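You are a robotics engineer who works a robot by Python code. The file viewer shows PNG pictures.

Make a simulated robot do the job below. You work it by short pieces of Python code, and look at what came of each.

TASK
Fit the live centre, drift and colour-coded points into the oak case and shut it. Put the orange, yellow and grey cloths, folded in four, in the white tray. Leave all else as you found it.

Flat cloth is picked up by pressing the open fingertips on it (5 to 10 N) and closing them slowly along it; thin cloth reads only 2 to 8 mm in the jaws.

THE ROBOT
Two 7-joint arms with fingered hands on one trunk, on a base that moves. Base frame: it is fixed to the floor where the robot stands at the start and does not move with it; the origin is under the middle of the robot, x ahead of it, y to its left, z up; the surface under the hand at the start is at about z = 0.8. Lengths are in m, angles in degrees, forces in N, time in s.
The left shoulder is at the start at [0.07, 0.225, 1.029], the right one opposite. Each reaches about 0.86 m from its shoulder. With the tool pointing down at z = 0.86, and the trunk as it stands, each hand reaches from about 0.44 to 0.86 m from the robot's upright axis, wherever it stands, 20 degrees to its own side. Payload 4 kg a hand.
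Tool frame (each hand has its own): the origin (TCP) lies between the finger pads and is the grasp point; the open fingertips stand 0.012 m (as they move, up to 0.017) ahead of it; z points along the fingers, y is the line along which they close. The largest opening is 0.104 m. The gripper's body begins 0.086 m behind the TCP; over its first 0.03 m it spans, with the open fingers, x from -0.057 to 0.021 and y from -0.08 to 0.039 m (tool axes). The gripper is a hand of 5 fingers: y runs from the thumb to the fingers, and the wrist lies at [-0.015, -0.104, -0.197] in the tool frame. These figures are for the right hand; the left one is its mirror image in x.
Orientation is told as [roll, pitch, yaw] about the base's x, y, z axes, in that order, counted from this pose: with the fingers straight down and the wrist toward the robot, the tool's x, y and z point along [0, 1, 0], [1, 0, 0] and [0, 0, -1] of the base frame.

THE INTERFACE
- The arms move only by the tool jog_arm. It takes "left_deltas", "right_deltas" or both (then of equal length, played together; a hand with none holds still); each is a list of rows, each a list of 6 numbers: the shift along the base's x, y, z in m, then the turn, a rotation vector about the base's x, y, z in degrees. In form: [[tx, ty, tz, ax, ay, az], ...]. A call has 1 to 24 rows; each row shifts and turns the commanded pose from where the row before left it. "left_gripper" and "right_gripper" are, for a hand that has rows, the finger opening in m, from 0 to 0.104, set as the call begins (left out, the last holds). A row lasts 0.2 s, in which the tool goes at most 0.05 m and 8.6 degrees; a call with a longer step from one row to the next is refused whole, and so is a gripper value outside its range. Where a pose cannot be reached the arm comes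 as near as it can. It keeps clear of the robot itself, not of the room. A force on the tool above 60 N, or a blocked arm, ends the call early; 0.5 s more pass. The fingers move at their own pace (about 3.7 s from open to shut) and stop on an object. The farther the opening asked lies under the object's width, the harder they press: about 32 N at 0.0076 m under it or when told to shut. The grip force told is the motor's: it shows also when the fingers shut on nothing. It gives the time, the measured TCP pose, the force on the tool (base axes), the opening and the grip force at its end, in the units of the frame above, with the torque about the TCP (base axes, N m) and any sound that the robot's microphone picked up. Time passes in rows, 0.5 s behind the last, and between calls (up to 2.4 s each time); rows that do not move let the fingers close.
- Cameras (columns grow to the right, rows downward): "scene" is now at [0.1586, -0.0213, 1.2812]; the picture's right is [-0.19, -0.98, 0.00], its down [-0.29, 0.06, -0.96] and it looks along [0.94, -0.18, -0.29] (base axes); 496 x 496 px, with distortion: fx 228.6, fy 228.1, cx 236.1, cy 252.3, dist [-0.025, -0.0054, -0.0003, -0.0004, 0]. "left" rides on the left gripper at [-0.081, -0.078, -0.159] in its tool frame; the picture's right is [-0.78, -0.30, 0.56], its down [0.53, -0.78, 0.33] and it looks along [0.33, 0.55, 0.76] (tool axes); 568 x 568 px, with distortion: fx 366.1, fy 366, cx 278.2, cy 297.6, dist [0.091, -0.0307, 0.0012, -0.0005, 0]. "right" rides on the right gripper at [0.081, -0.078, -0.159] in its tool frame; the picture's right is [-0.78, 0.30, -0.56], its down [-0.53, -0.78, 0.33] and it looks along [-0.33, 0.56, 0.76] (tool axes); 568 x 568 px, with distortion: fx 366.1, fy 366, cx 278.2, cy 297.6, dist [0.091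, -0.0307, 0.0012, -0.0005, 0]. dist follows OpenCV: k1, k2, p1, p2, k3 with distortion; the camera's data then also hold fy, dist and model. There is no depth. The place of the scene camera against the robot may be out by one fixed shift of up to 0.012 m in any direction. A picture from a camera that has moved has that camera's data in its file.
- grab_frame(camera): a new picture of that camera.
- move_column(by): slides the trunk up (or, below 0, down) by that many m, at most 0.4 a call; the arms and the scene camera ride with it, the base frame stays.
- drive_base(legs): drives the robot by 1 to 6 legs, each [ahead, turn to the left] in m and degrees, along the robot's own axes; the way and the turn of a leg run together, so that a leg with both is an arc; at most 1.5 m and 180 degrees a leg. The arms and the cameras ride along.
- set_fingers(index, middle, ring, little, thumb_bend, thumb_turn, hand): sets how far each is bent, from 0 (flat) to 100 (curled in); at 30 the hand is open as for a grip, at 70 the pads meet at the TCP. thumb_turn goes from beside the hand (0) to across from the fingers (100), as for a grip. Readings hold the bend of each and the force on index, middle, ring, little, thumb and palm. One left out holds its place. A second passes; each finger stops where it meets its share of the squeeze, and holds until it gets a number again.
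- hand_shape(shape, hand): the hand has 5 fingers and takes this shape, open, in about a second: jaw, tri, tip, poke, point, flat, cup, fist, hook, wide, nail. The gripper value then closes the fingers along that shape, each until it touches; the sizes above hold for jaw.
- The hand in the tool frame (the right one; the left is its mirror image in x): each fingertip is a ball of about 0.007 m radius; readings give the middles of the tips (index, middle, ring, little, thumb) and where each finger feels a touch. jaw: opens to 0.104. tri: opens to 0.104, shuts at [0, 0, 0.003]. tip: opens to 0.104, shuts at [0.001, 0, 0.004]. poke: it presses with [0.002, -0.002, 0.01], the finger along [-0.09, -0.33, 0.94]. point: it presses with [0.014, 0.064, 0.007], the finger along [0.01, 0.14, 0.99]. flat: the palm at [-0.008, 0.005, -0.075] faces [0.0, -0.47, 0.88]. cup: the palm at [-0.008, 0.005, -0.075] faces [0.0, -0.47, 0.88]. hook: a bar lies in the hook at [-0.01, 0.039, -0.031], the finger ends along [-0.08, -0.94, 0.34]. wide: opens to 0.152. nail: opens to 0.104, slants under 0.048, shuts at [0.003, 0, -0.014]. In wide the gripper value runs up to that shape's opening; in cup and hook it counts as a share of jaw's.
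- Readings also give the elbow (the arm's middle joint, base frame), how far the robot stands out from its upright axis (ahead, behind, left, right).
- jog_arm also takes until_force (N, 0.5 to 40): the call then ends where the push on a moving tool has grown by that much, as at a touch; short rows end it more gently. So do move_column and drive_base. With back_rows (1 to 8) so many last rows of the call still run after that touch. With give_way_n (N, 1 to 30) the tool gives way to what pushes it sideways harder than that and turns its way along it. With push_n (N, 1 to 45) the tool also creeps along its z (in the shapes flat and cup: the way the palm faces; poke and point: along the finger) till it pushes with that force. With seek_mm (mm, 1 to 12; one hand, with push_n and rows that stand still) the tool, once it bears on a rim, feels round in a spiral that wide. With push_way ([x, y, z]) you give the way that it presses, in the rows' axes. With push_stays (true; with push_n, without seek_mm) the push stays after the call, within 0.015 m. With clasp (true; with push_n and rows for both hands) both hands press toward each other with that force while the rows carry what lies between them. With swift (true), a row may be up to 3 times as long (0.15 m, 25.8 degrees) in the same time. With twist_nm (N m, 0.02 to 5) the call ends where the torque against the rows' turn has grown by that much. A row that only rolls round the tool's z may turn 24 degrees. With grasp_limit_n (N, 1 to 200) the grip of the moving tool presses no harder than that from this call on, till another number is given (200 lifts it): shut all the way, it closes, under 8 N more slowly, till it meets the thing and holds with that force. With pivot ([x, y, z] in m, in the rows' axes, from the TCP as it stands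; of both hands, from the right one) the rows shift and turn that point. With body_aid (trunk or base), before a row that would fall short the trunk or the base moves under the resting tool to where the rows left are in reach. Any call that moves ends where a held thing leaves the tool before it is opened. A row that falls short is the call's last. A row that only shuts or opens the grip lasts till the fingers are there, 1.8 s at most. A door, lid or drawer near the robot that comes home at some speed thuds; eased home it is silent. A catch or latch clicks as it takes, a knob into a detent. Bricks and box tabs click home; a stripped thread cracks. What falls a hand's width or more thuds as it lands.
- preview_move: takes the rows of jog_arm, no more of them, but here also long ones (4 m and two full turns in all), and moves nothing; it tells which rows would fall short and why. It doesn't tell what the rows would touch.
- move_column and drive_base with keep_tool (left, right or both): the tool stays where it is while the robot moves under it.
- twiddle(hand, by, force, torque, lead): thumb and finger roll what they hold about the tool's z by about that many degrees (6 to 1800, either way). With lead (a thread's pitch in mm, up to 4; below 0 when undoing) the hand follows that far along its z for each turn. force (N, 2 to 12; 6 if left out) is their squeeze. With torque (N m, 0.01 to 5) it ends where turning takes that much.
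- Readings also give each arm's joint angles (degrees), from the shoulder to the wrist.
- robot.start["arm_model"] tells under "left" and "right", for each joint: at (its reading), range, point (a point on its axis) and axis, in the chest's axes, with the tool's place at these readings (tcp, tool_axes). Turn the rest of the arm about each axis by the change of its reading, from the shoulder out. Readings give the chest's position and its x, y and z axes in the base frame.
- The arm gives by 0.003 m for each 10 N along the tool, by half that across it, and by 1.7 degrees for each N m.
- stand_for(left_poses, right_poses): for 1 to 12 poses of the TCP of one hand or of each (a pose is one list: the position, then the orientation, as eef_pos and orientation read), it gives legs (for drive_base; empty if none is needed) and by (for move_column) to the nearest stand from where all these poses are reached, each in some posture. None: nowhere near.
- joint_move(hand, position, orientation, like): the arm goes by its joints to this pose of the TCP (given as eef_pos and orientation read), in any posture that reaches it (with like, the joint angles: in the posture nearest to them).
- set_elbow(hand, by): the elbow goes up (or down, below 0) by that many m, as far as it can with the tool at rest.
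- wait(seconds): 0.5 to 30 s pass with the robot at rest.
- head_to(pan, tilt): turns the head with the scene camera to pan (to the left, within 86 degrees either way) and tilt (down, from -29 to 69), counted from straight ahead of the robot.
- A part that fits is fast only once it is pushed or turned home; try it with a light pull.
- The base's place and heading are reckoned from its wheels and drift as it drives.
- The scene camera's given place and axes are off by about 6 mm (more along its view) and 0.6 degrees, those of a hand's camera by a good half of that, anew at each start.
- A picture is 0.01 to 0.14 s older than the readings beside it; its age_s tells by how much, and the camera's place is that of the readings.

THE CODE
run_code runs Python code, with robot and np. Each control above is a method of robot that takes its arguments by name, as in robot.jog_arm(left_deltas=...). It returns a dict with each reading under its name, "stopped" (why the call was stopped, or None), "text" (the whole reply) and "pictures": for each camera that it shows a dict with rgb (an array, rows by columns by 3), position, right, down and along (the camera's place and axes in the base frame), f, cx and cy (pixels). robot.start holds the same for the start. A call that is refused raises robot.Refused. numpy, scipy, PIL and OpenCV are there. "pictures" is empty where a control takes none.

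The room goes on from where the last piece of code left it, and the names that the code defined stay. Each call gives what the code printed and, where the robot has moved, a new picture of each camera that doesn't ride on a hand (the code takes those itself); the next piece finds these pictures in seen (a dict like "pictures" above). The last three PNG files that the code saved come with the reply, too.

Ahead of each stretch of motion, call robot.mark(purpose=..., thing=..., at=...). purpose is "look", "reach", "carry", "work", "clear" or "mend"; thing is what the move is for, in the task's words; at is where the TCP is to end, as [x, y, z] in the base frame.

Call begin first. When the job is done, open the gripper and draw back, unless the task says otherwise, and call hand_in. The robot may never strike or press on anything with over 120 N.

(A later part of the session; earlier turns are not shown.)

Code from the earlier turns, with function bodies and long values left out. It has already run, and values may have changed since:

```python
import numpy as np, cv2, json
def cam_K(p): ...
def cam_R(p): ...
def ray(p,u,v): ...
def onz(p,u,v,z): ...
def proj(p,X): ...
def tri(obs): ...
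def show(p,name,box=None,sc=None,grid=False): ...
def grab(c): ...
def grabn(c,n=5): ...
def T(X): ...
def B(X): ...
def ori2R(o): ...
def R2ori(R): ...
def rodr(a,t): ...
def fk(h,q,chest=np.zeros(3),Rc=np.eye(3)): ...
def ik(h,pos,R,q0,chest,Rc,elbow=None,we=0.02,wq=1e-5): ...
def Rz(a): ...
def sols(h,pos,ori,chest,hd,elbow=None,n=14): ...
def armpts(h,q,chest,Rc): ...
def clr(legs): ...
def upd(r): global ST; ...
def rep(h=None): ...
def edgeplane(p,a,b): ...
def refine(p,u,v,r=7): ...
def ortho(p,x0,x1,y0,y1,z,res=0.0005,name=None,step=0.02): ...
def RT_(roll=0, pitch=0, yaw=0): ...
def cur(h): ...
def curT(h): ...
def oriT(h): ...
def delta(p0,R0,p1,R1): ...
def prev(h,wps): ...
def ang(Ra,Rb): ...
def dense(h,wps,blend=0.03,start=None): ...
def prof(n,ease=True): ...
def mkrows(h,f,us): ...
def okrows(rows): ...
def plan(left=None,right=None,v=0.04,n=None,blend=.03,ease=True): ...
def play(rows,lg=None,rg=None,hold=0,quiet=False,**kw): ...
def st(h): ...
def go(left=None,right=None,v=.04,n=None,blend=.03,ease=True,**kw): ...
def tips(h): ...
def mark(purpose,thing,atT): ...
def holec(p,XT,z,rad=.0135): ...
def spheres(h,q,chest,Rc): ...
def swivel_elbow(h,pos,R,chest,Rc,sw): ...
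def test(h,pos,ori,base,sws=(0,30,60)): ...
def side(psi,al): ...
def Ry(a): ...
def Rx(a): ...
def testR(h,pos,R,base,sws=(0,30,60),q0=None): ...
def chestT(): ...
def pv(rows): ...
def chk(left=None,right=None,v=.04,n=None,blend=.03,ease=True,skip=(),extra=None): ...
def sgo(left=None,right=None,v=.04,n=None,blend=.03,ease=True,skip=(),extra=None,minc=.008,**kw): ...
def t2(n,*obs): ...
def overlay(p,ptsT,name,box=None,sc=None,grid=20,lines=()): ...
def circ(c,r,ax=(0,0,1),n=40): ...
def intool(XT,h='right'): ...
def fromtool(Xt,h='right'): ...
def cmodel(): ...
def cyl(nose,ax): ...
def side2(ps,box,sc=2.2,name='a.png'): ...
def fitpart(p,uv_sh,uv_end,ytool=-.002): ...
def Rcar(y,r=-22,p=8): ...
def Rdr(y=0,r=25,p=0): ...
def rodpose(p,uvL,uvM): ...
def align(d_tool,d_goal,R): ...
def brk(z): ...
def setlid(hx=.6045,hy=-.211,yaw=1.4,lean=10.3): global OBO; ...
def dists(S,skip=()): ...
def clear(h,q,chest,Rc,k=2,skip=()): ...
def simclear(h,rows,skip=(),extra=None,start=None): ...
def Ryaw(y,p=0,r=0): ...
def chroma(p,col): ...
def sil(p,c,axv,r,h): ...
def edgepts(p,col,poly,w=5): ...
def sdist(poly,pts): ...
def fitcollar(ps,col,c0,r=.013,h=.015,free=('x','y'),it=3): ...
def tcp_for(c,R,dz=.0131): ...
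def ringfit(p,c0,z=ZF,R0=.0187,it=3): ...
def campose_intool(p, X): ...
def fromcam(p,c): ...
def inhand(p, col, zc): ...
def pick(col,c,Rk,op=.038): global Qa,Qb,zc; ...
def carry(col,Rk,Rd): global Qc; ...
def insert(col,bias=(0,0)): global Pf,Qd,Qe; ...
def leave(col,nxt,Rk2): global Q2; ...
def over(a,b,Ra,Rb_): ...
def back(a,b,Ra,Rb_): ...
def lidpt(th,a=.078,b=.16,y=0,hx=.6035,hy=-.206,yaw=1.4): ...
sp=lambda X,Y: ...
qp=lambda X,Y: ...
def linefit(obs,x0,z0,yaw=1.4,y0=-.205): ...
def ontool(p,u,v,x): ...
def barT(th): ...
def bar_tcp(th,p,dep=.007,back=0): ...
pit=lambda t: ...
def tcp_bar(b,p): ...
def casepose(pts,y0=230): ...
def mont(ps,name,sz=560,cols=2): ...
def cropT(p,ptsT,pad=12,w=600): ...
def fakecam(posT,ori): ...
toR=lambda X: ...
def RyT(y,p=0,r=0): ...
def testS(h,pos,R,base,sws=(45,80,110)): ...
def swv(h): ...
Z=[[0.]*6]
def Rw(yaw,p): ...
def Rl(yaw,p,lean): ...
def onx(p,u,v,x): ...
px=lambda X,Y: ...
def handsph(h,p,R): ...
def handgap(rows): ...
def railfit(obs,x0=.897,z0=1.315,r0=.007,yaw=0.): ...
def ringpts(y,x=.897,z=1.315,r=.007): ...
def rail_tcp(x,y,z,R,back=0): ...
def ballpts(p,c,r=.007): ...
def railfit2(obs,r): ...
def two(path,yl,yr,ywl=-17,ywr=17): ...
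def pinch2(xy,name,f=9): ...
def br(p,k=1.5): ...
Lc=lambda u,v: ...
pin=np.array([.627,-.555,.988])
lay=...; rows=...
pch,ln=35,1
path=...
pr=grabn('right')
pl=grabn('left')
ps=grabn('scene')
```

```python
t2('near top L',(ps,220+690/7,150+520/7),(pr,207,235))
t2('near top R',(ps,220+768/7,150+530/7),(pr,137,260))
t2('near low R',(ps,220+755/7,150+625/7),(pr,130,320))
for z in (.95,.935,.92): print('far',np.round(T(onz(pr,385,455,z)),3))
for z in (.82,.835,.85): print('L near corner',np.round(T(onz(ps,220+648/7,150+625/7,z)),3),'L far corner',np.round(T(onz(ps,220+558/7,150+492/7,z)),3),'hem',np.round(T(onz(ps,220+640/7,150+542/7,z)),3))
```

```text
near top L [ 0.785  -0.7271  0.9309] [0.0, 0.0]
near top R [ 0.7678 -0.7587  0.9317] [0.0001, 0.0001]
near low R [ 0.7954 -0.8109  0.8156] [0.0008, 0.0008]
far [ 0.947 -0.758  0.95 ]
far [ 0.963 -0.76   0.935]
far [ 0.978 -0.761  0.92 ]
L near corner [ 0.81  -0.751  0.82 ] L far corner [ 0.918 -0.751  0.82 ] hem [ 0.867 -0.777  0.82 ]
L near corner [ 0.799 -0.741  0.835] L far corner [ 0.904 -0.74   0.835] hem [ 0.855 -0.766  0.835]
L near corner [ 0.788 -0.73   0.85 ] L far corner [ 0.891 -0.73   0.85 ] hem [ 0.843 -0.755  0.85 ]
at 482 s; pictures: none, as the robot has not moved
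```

```python
lay=[([.849,-.70,.932],Rl(96,33,1)),([.848,-.637,.912],Rl(96,32,0)),([.848,-.598,.885],Rl(96,34,0)),([.848,-.572,.860],Rl(96,36,0))]
r=sgo(right=lay,v=.02,skip=('wtray',))
pr=grabn('right');pl=grabn('left');ps=grabn('scene')
show(pr,'a.png'); show(pl,'b.png',box=(340,0,568,228)); show(ps,'c.png',box=(210,170,340,300))
```

```text
13 rows: every row is in reach
   right [(0.046, 'table', 'finger', 12), (0.095, 'rbrR', 'fore', 0), (0.097, 'rail', 'fore', 0), (0.099, 'wall', 'hand', 0)] [70, 26, -88, 45, -97, 72, 105] [0.58, -0.63, 1.18]
R T [ 0.8486 -0.5721  0.8597] ori [-0.2 36.2 96. ] F [-0.6 -0.6 -0.7] op 0.0 gf 32.3 ff [0.1, 0.0, 0.0, 0.0, 0.0, 0.0] el [ 0.577 -0.627  1.177] q [70, 26, -88, 45, -98, 72, 105]
t 486.0 stopped None ["right joints allow a turn about the tool's z of: [50.0, -20.0]", 'stops so far: 1']
at 486 s; pictures: scene, a.png, b.png, c.png
```

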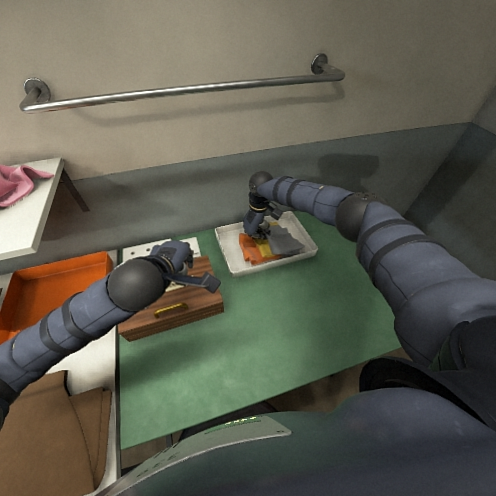

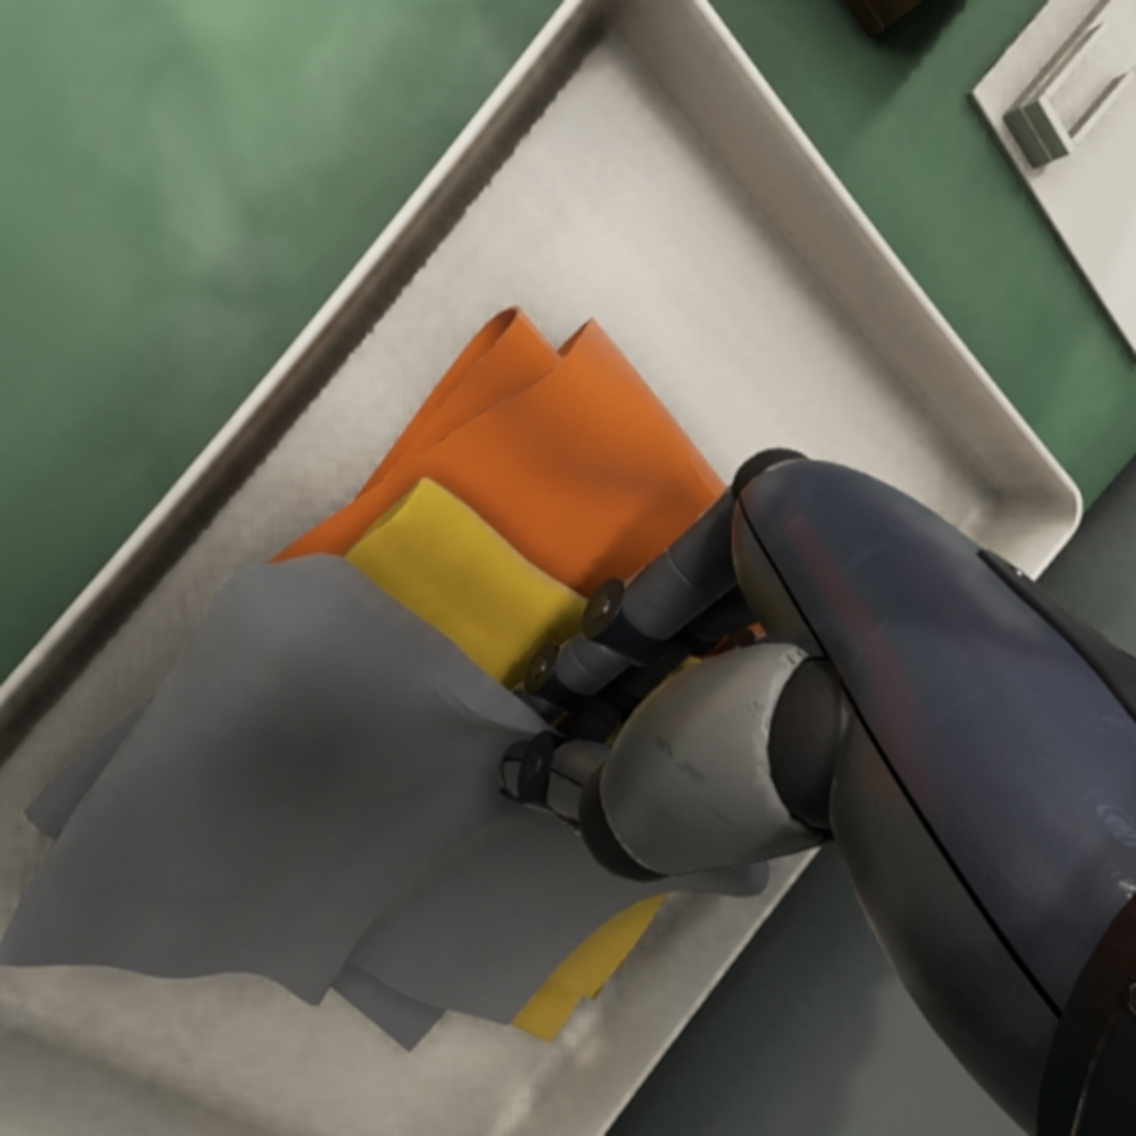

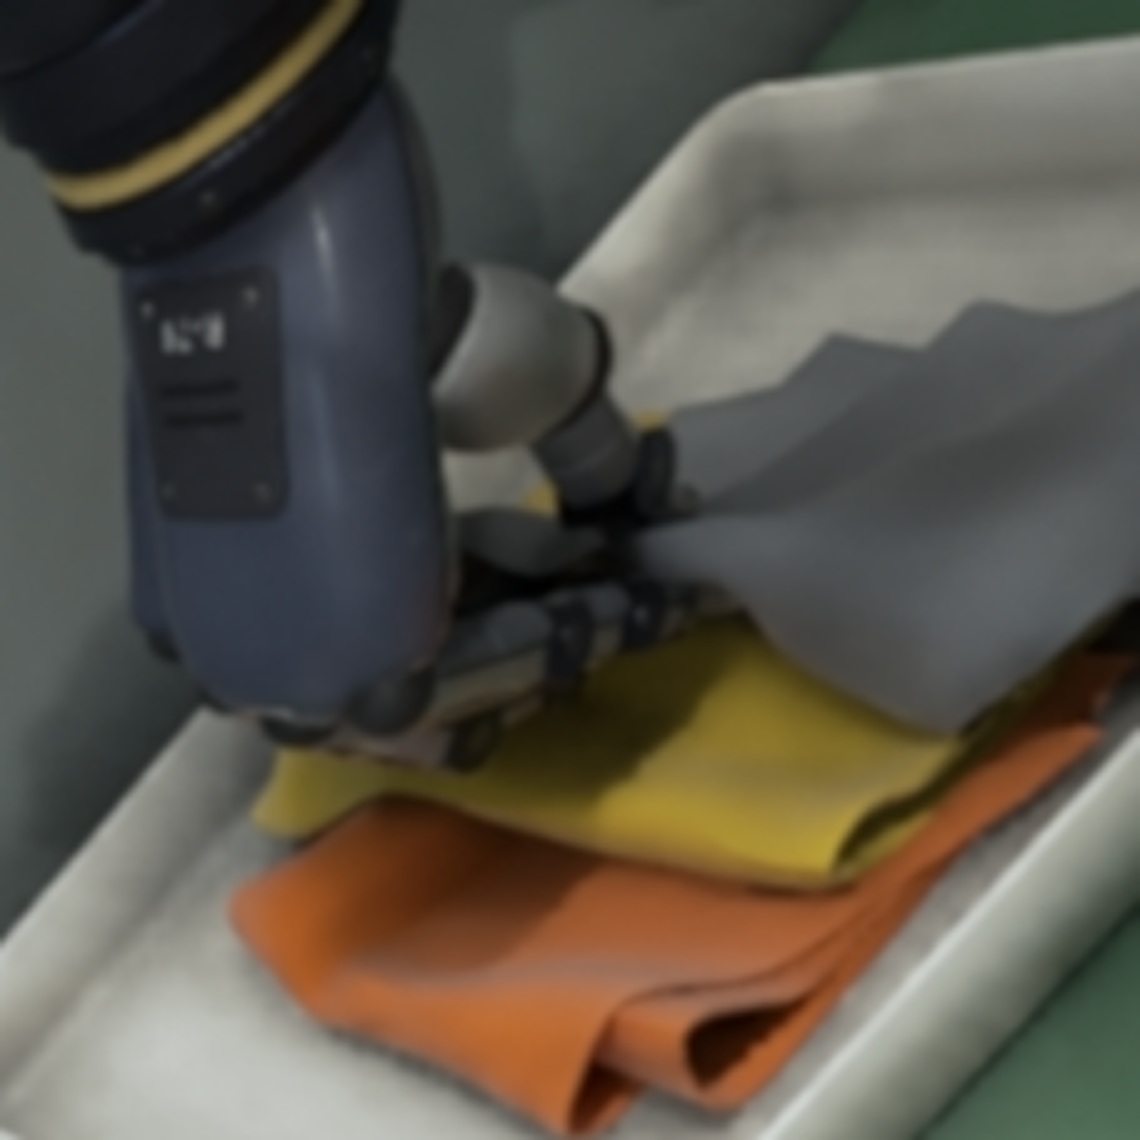

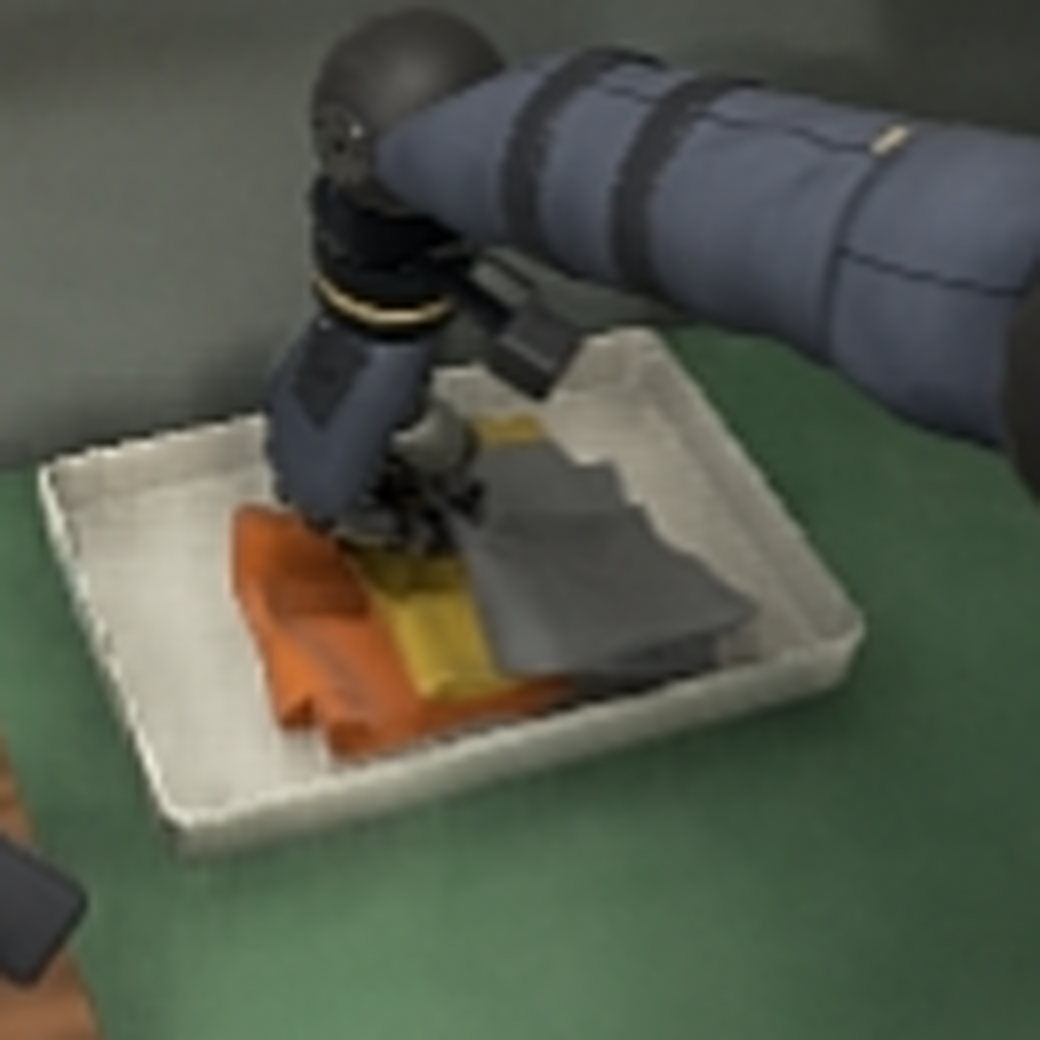

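```python
ortho(br(pr,1.6),.73,.97,-.74,-.46,.82,res=.0003,name='a.png')
ortho(br(pl,1.6),.73,.97,-.74,-.46,.82,res=.0003,name='b.png')
show(br(pr,1.9),'c.png',box=(0,260,400,560),sc=3)
```

```text
at 486 s; pictures: a.png, b.png, c.png
```

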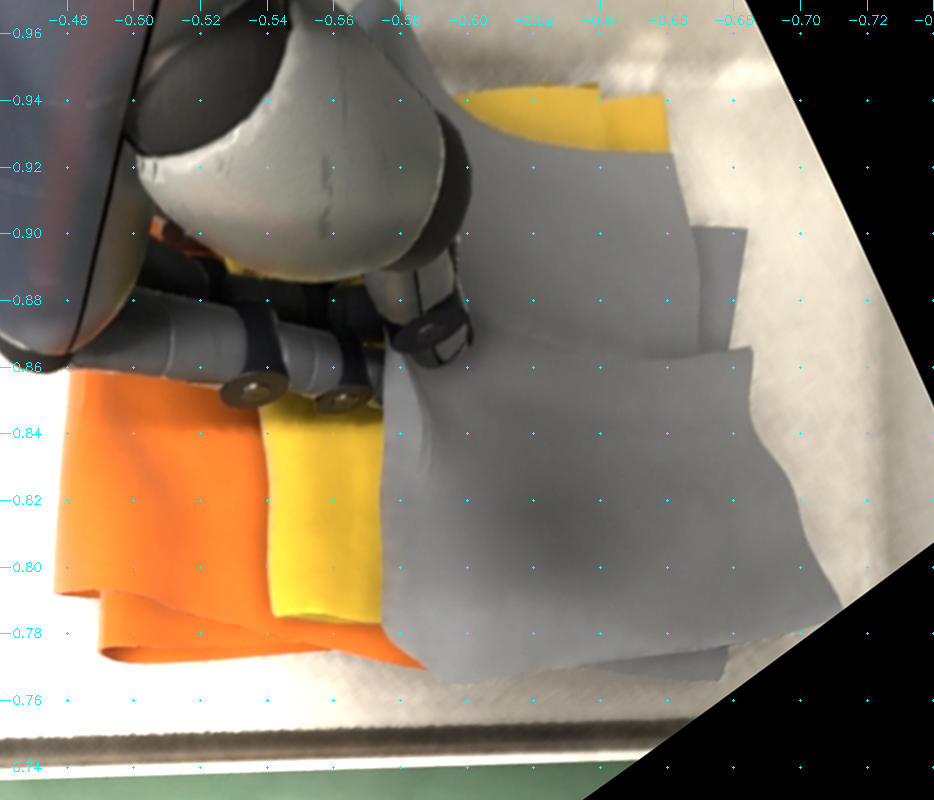

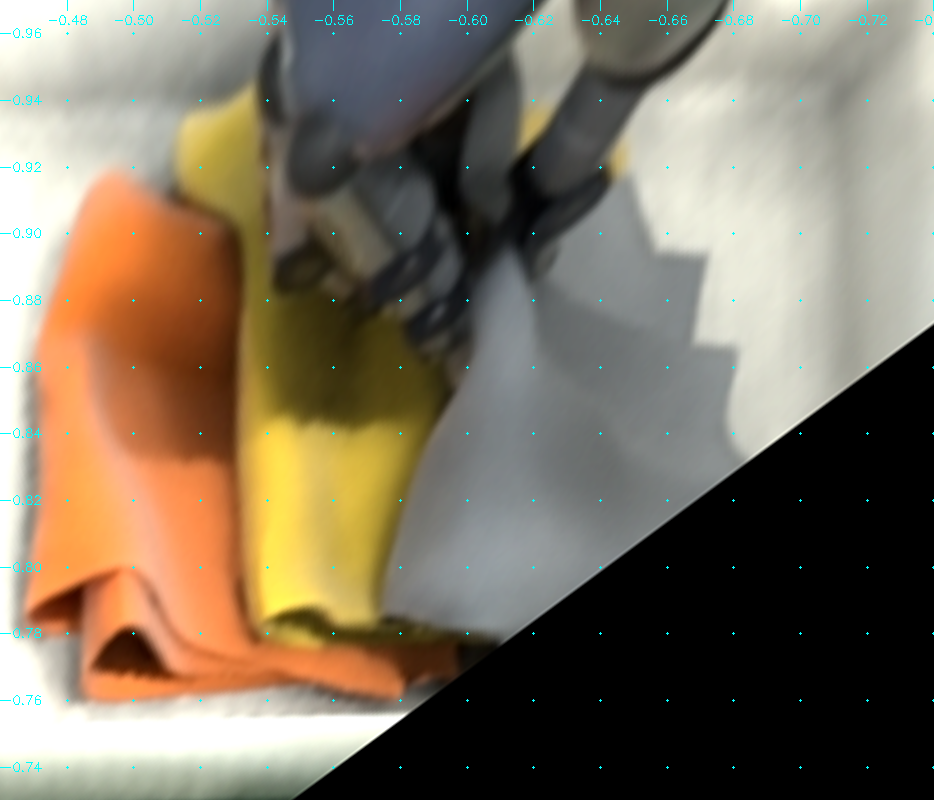

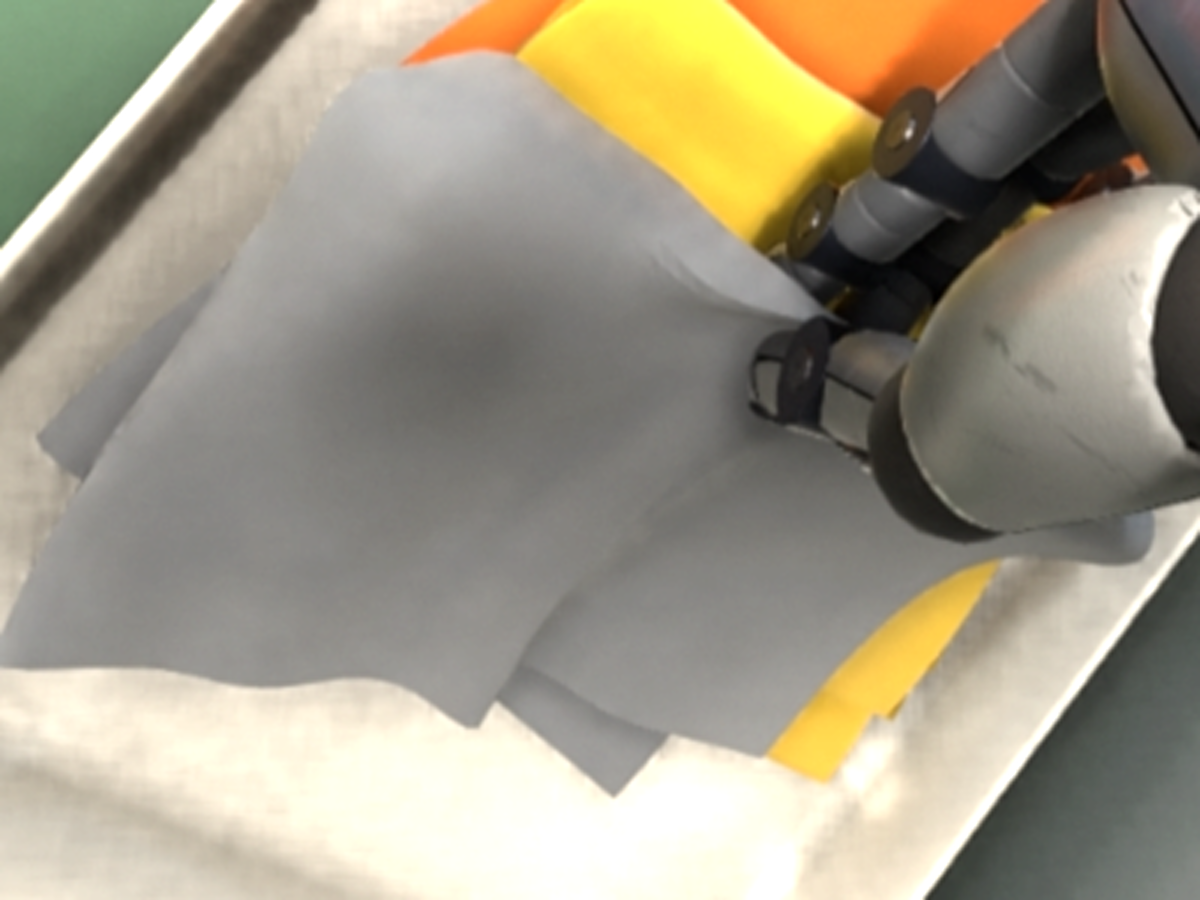

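```python
r=sgo(right=[([.848,-.549,.855],Rl(95,36,0))],v=.008,skip=('wtray',))
print(tips('right'))
pr=grabn('right');pl=grabn('left');ps=grabn('scene')
ortho(br(pr,1.6),.73,.97,-.74,-.46,.82,res=.0003,name='a.png')
show(br(pl,1.4),'b.png',box=(340,0,568,228)); show(ps,'c.png',box=(210,170,340,300))
```

```text
3 rows: every row is in reach
   right [(0.041, 'table', 'finger', 2), (0.101, 'wall', 'hand', 1), (0.106, 'post', 'upper', 2), (0.115, 'case', 'hand', 2)] [69, 23, -88, 44, -98, 72, 108] [0.58, -0.61, 1.17]
R T [ 0.8479 -0.5486  0.8552] ori [ 0.3 36.  95.2] F [ 0.5  0.5 -1.2] op 0.0 gf 32.1 ff [0.0, 0.1, 0.0, 0.1, 0.0, 0.1] el [ 0.582 -0.612  1.173] q [70, 23, -88, 44, -98, 72, 108]
t 487.1 stopped None ["right joints allow a turn about the tool's z of: [40.0, -10.0]", 'stops so far: 1']
[[ 0.8414 -0.5491  0.8504]
 [ 0.8583 -0.5481  0.8506]
 [ 0.8756 -0.5462  0.8533]
 [ 0.8885 -0.5364  0.8636]
 [ 0.8482 -0.5594  0.8599]]
at 487 s; pictures: scene, a.png, b.png, c.png
```

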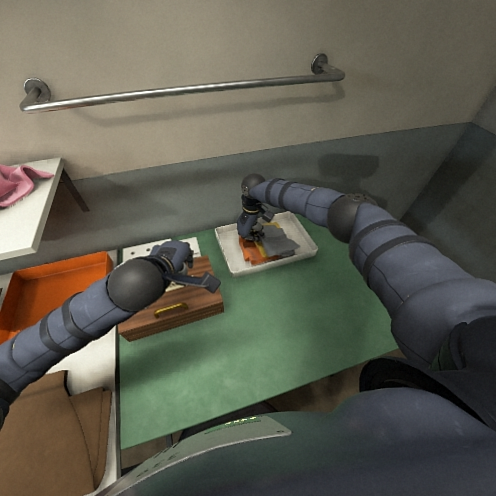

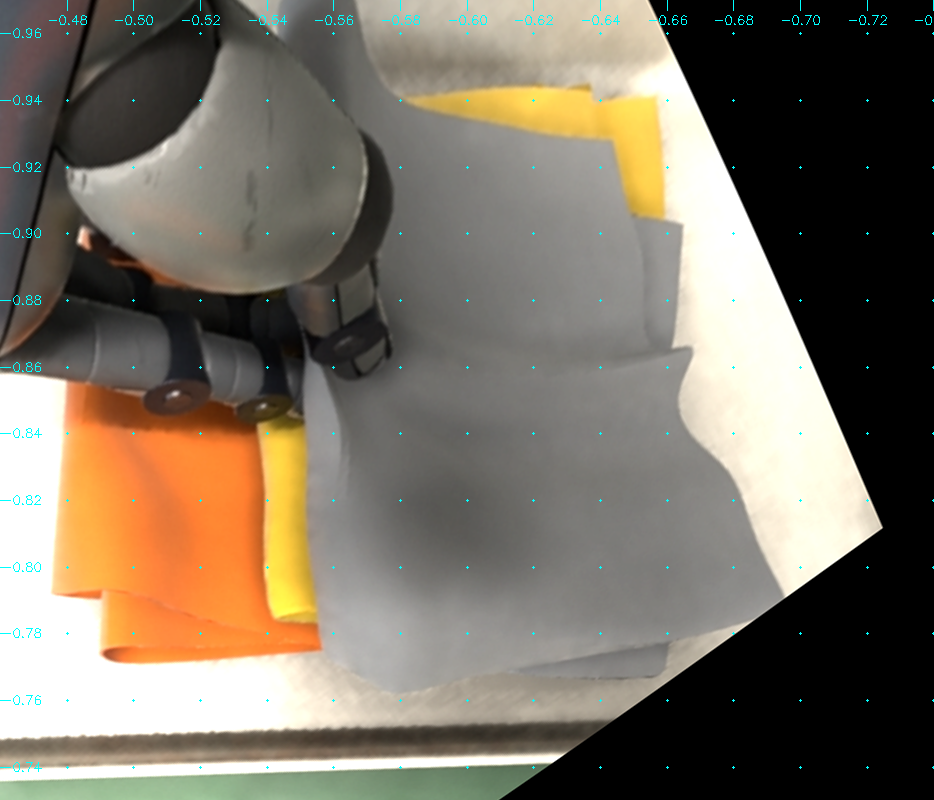

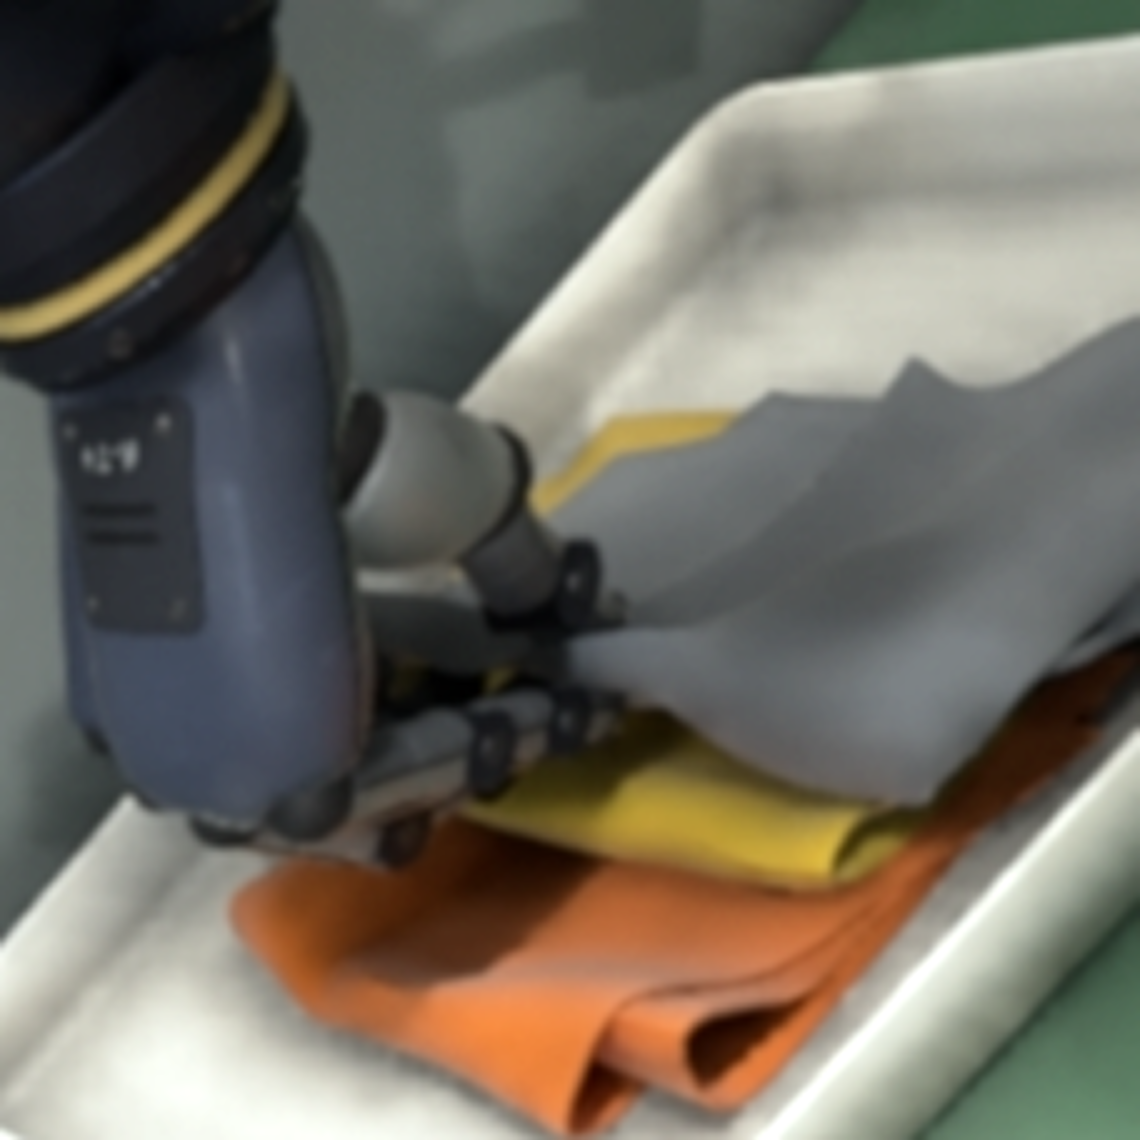

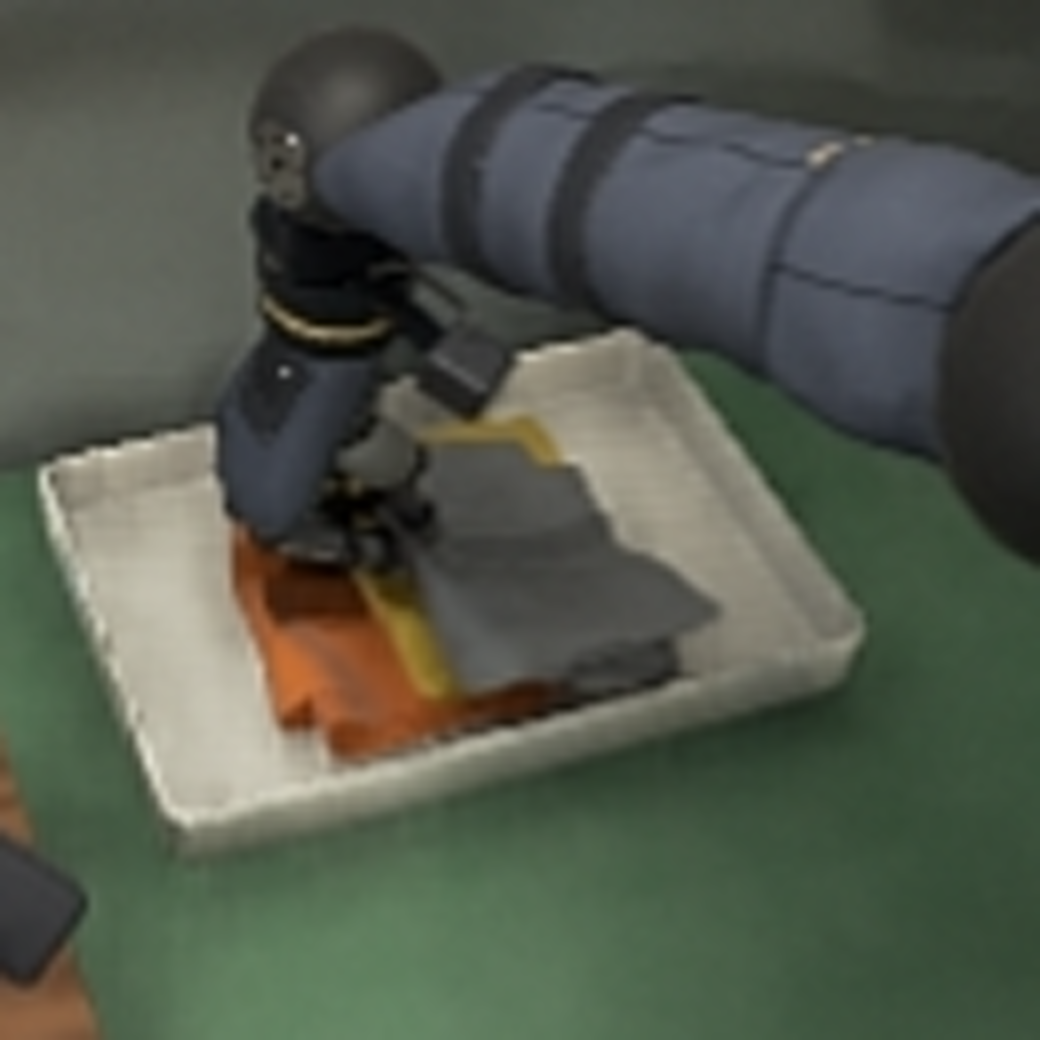

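```python
mark('clear','grey cloth',[.80,-.54,.99])
r=play({'right':Z*3},rg=.024)
r=sgo(right=[([.848,-.515,.866],Rl(95,34,0)),([.846,-.495,.90],Rl(93,28,1)),([.80,-.54,.99],Rl(80,15,3))],v=.025,skip=('wtray',))
pr=grabn('right');pl=grabn('left');ps=grabn('scene')
show(br(pr,1.3),'a.png')
show(br(pl,1.3),'b.png',box=(340,0,568,228)); show(ps,'c.png',box=(210,170,340,300))
```

```text
R T [ 0.8478 -0.5485  0.8551] ori [ 0.2 36.  95.2] F [ 0.4  0.6 -1. ] op 0.0245 gf 0.0 ff [0.0, 0.0, 0.0, 0.0, 0.1, 0.0] el [ 0.582 -0.612  1.173] q [69, 23, -88, 44, -98, 72, 108]
t 488.4 stopped None ["right joints allow a turn about the tool's z of: [40.0, -10.0]", 'stops so far: 1']
10 rows: every row is in reach
   right [(0.035, 'table', 'finger', 0), (0.094, 'rail', 'fore', 9), (0.097, 'case', 'finger', 3), (0.1, 'post', 'upper', 9)] [73, 48, -76, 79, -86, 72, 128] [0.52, -0.73, 1.22]
R T [ 0.8002 -0.5405  0.9903] ori [-3.2 14.5 79.3] F [-0.9  0.  -0.6] op 0.0245 gf 0.1 ff [0.0, 0.0, 0.0, 0.0, 0.1, 0.1] el [ 0.519 -0.735  1.22 ] q [74, 48, -77, 79, -85, 72, 128]
t 490.9 stopped None ["right joints allow a turn about the tool's z of: [30.0, -310.0]", 'stops so far: 1']
at 491 s; pictures: scene, a.png, b.png, c.png
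```

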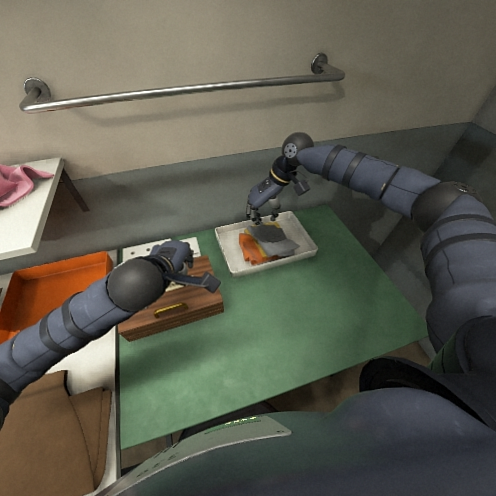

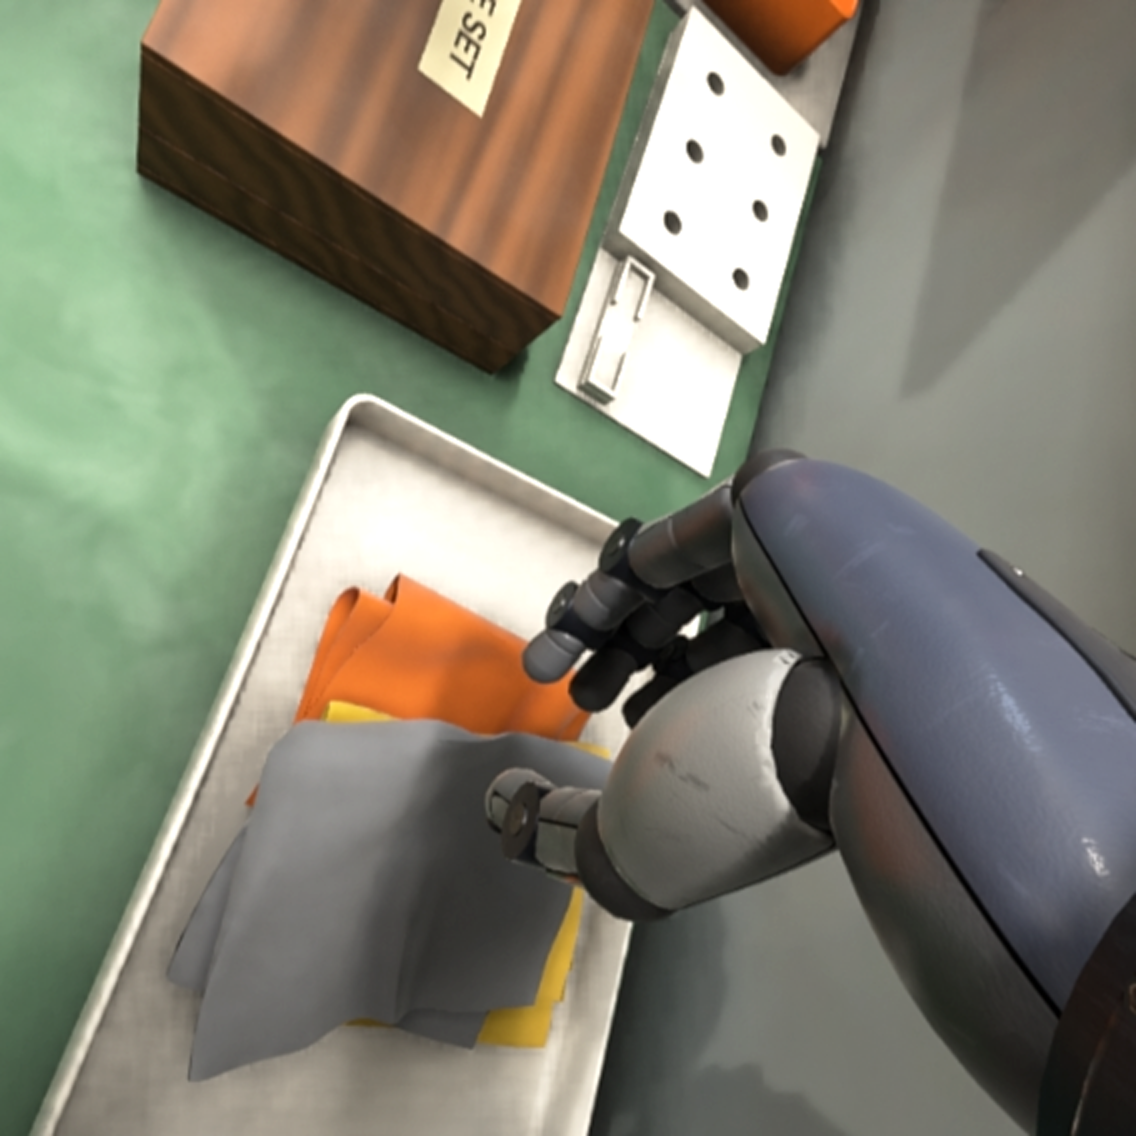

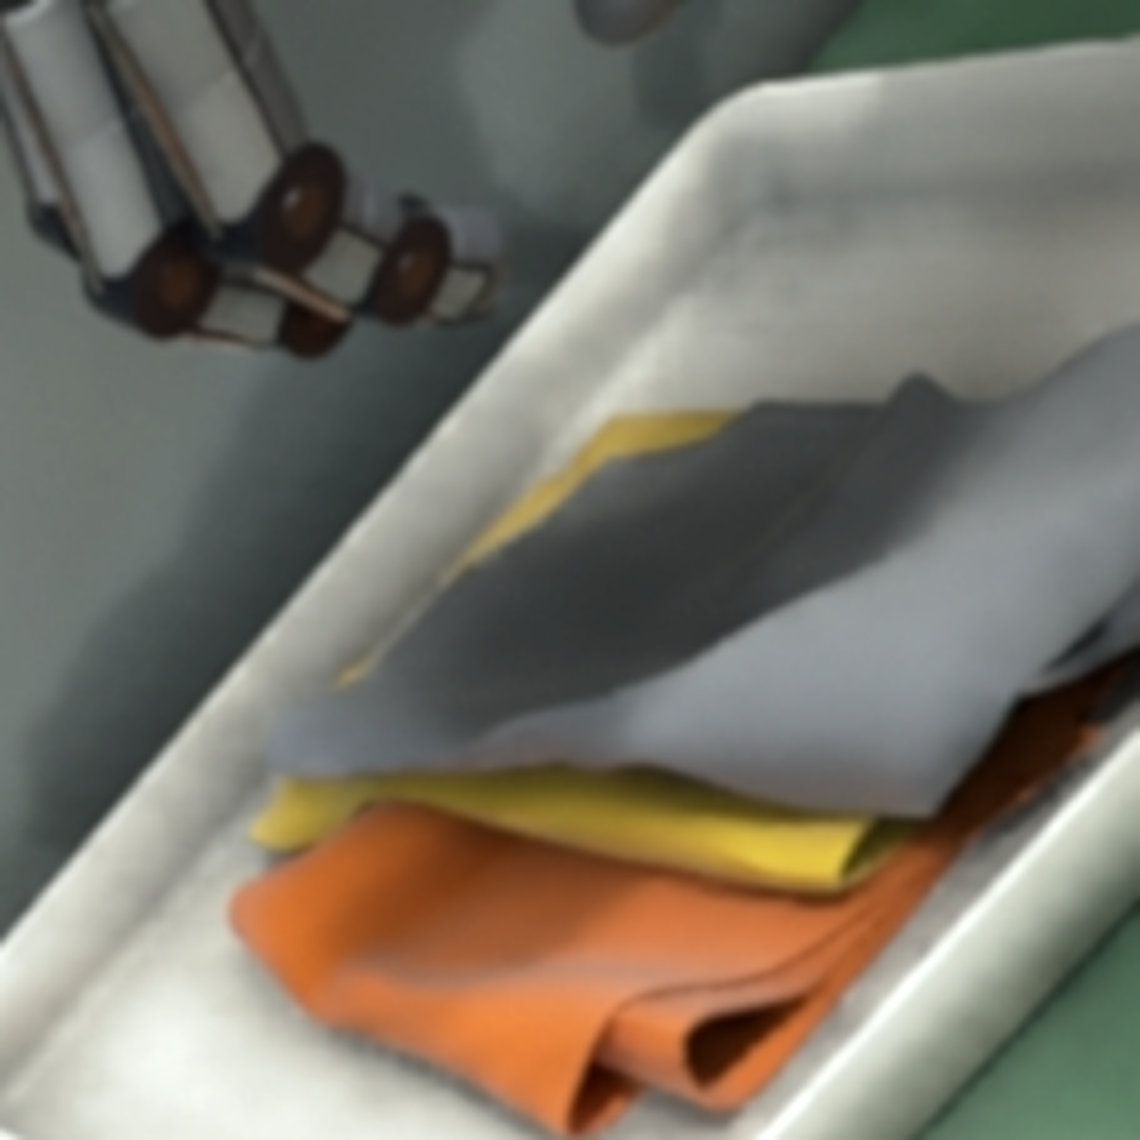

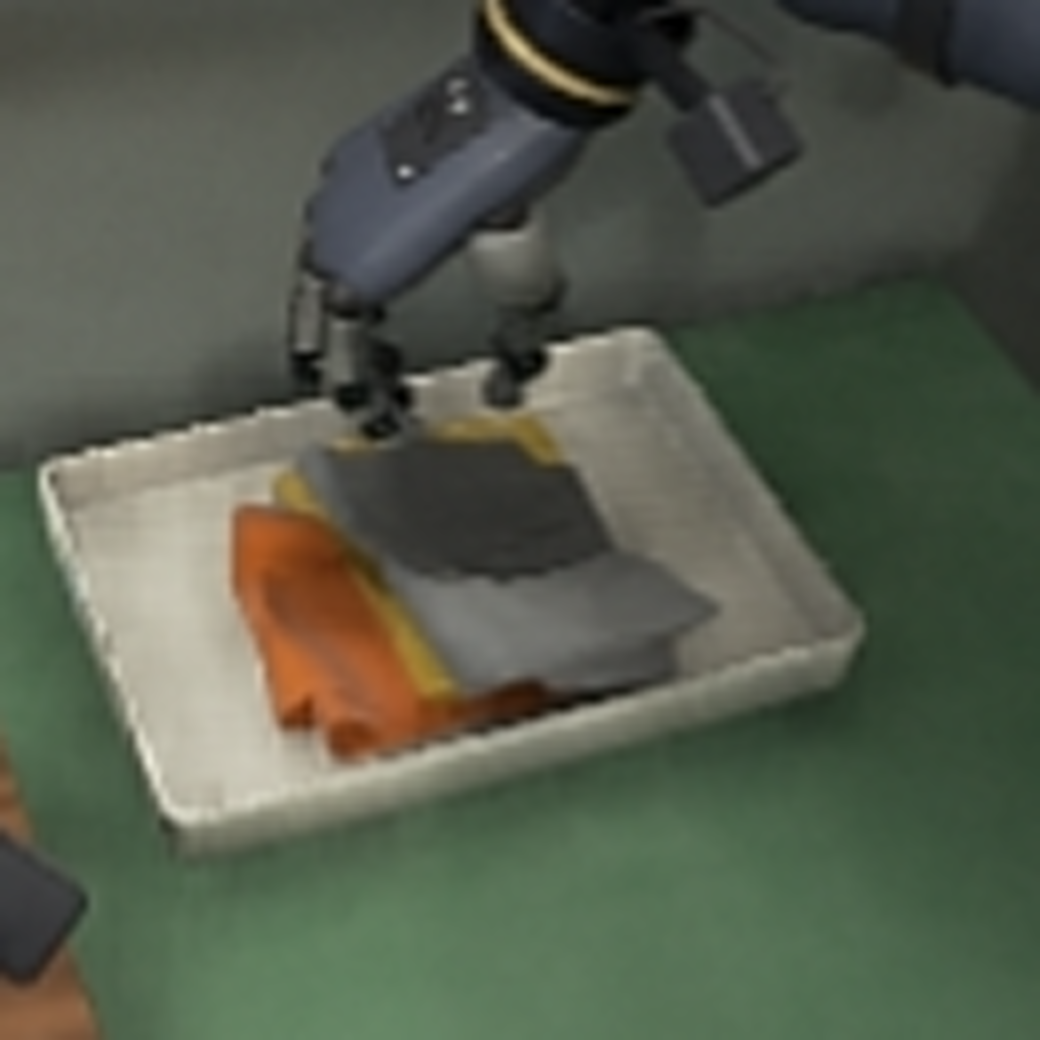

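```python
t2('top near corner',(pr,95,540),(ps,210+718/8,170+608/8))
t2('bot near corner',(pr,85,489),(ps,210+678/8,170+672/8))
t2('crease near',(pr,140,369),(ps,210+462/8,170+692/8),(pl,340+935/5+4.8,812/5-6.5))
t2('top far corner',(pr,267,502),(pl,340+615/5+4.8,458/5-6.5))
t2('bot far corner',(pr,237,524),(pl,340+760/5+4.8,400/5-6.5))
t2('wave',(pr,199,508),(pl,340+915/5+4.8,372/5-6.5))
t2('crease far',(ps,210+300/8,170+450/8),(pl,340+270/5+4.8,720/5-6.5))
ortho(br(pr,1.6),.73,.97,-.74,-.44,.825,res=.0003,name='a.png')
ortho(br(ps,1.4),.70,1.0,-.76,-.38,.825,res=.0004,name='b.png')
```

```text
top near corner [ 0.7878 -0.685   0.828 ] [0.0011, 0.0011]
bot near corner [ 0.7691 -0.6583  0.8131] [0.0004, 0.0004]
crease near [ 0.772  -0.5582  0.8282] [0.0056, 0.0068, 0.0014]
top far corner [ 0.9319 -0.6473  0.8148] [0.0032, 0.0032]
bot far corner [ 0.9097 -0.6705  0.8102] [0.0023, 0.0023]
wave [ 0.8559 -0.6567  0.8316] [0.003, 0.003]
crease far [ 0.9022 -0.5211  0.8654] [0.0025, 0.0025]
at 491 s; pictures: a.png, b.png
```

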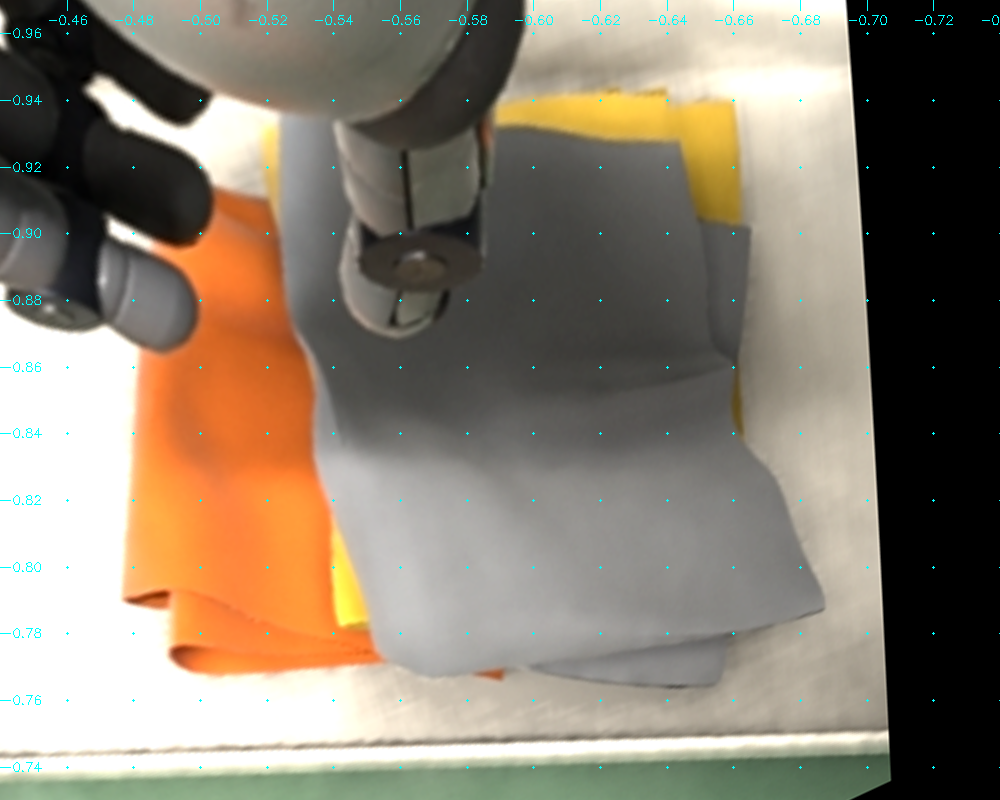

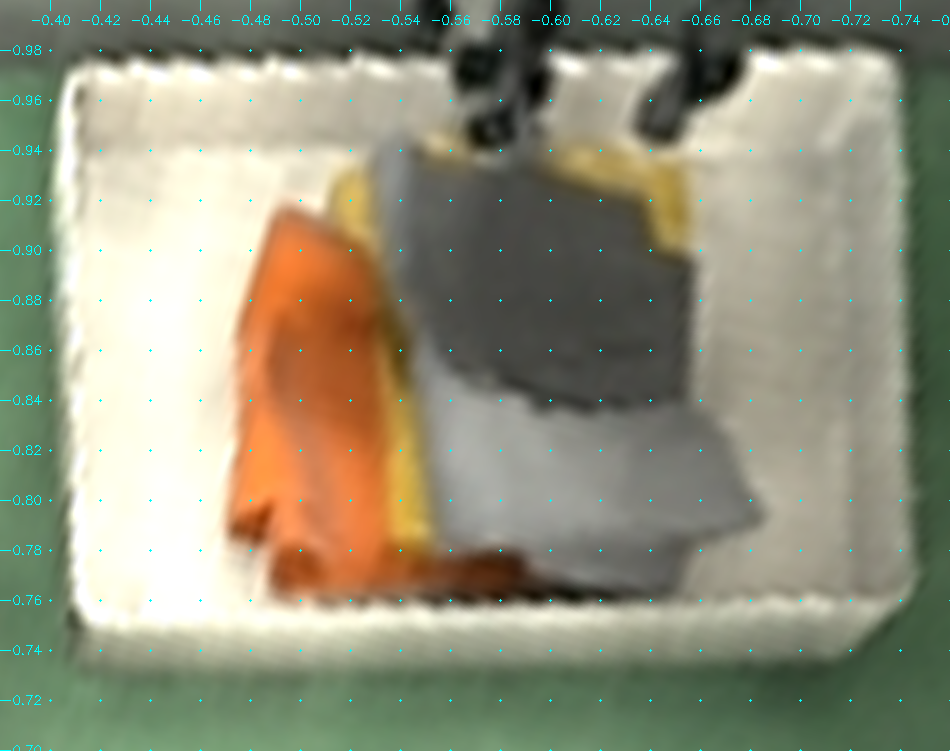

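```python
pR=[([.74,-.53,1.04],Rl(65,5,3)),([.68,-.50,1.08],Rl(50,0,3))]
pL=[([.62,-.22,1.09],Ryaw(-15,-10))]
rows,ok,mc=chk(left=pL,right=pR,v=.03); print(handgap(rows))
```

```text
9 rows: every row is in reach
   left [(0.091, 'chandle', 'finger', 0), (0.113, 'shelf', 'upper', 8), (0.123, 'case', 'finger', 0), (0.182, 'bin', 'upper', 0)] [48, 27, -55, 143, 25, -109, 58] [0.51, 0.08, 1.09]
   right [(0.07, 'post', 'upper', 8), (0.098, 'rail', 'fore', 0), (0.131, 'fence', 'upper', 8), (0.132, 'wtray', 'finger', 0)] [137, 65, -147, 122, -77, 31, 172] [0.41, -0.8, 1.38]
(0.193, 8)
at 491 s; pictures: scene
```

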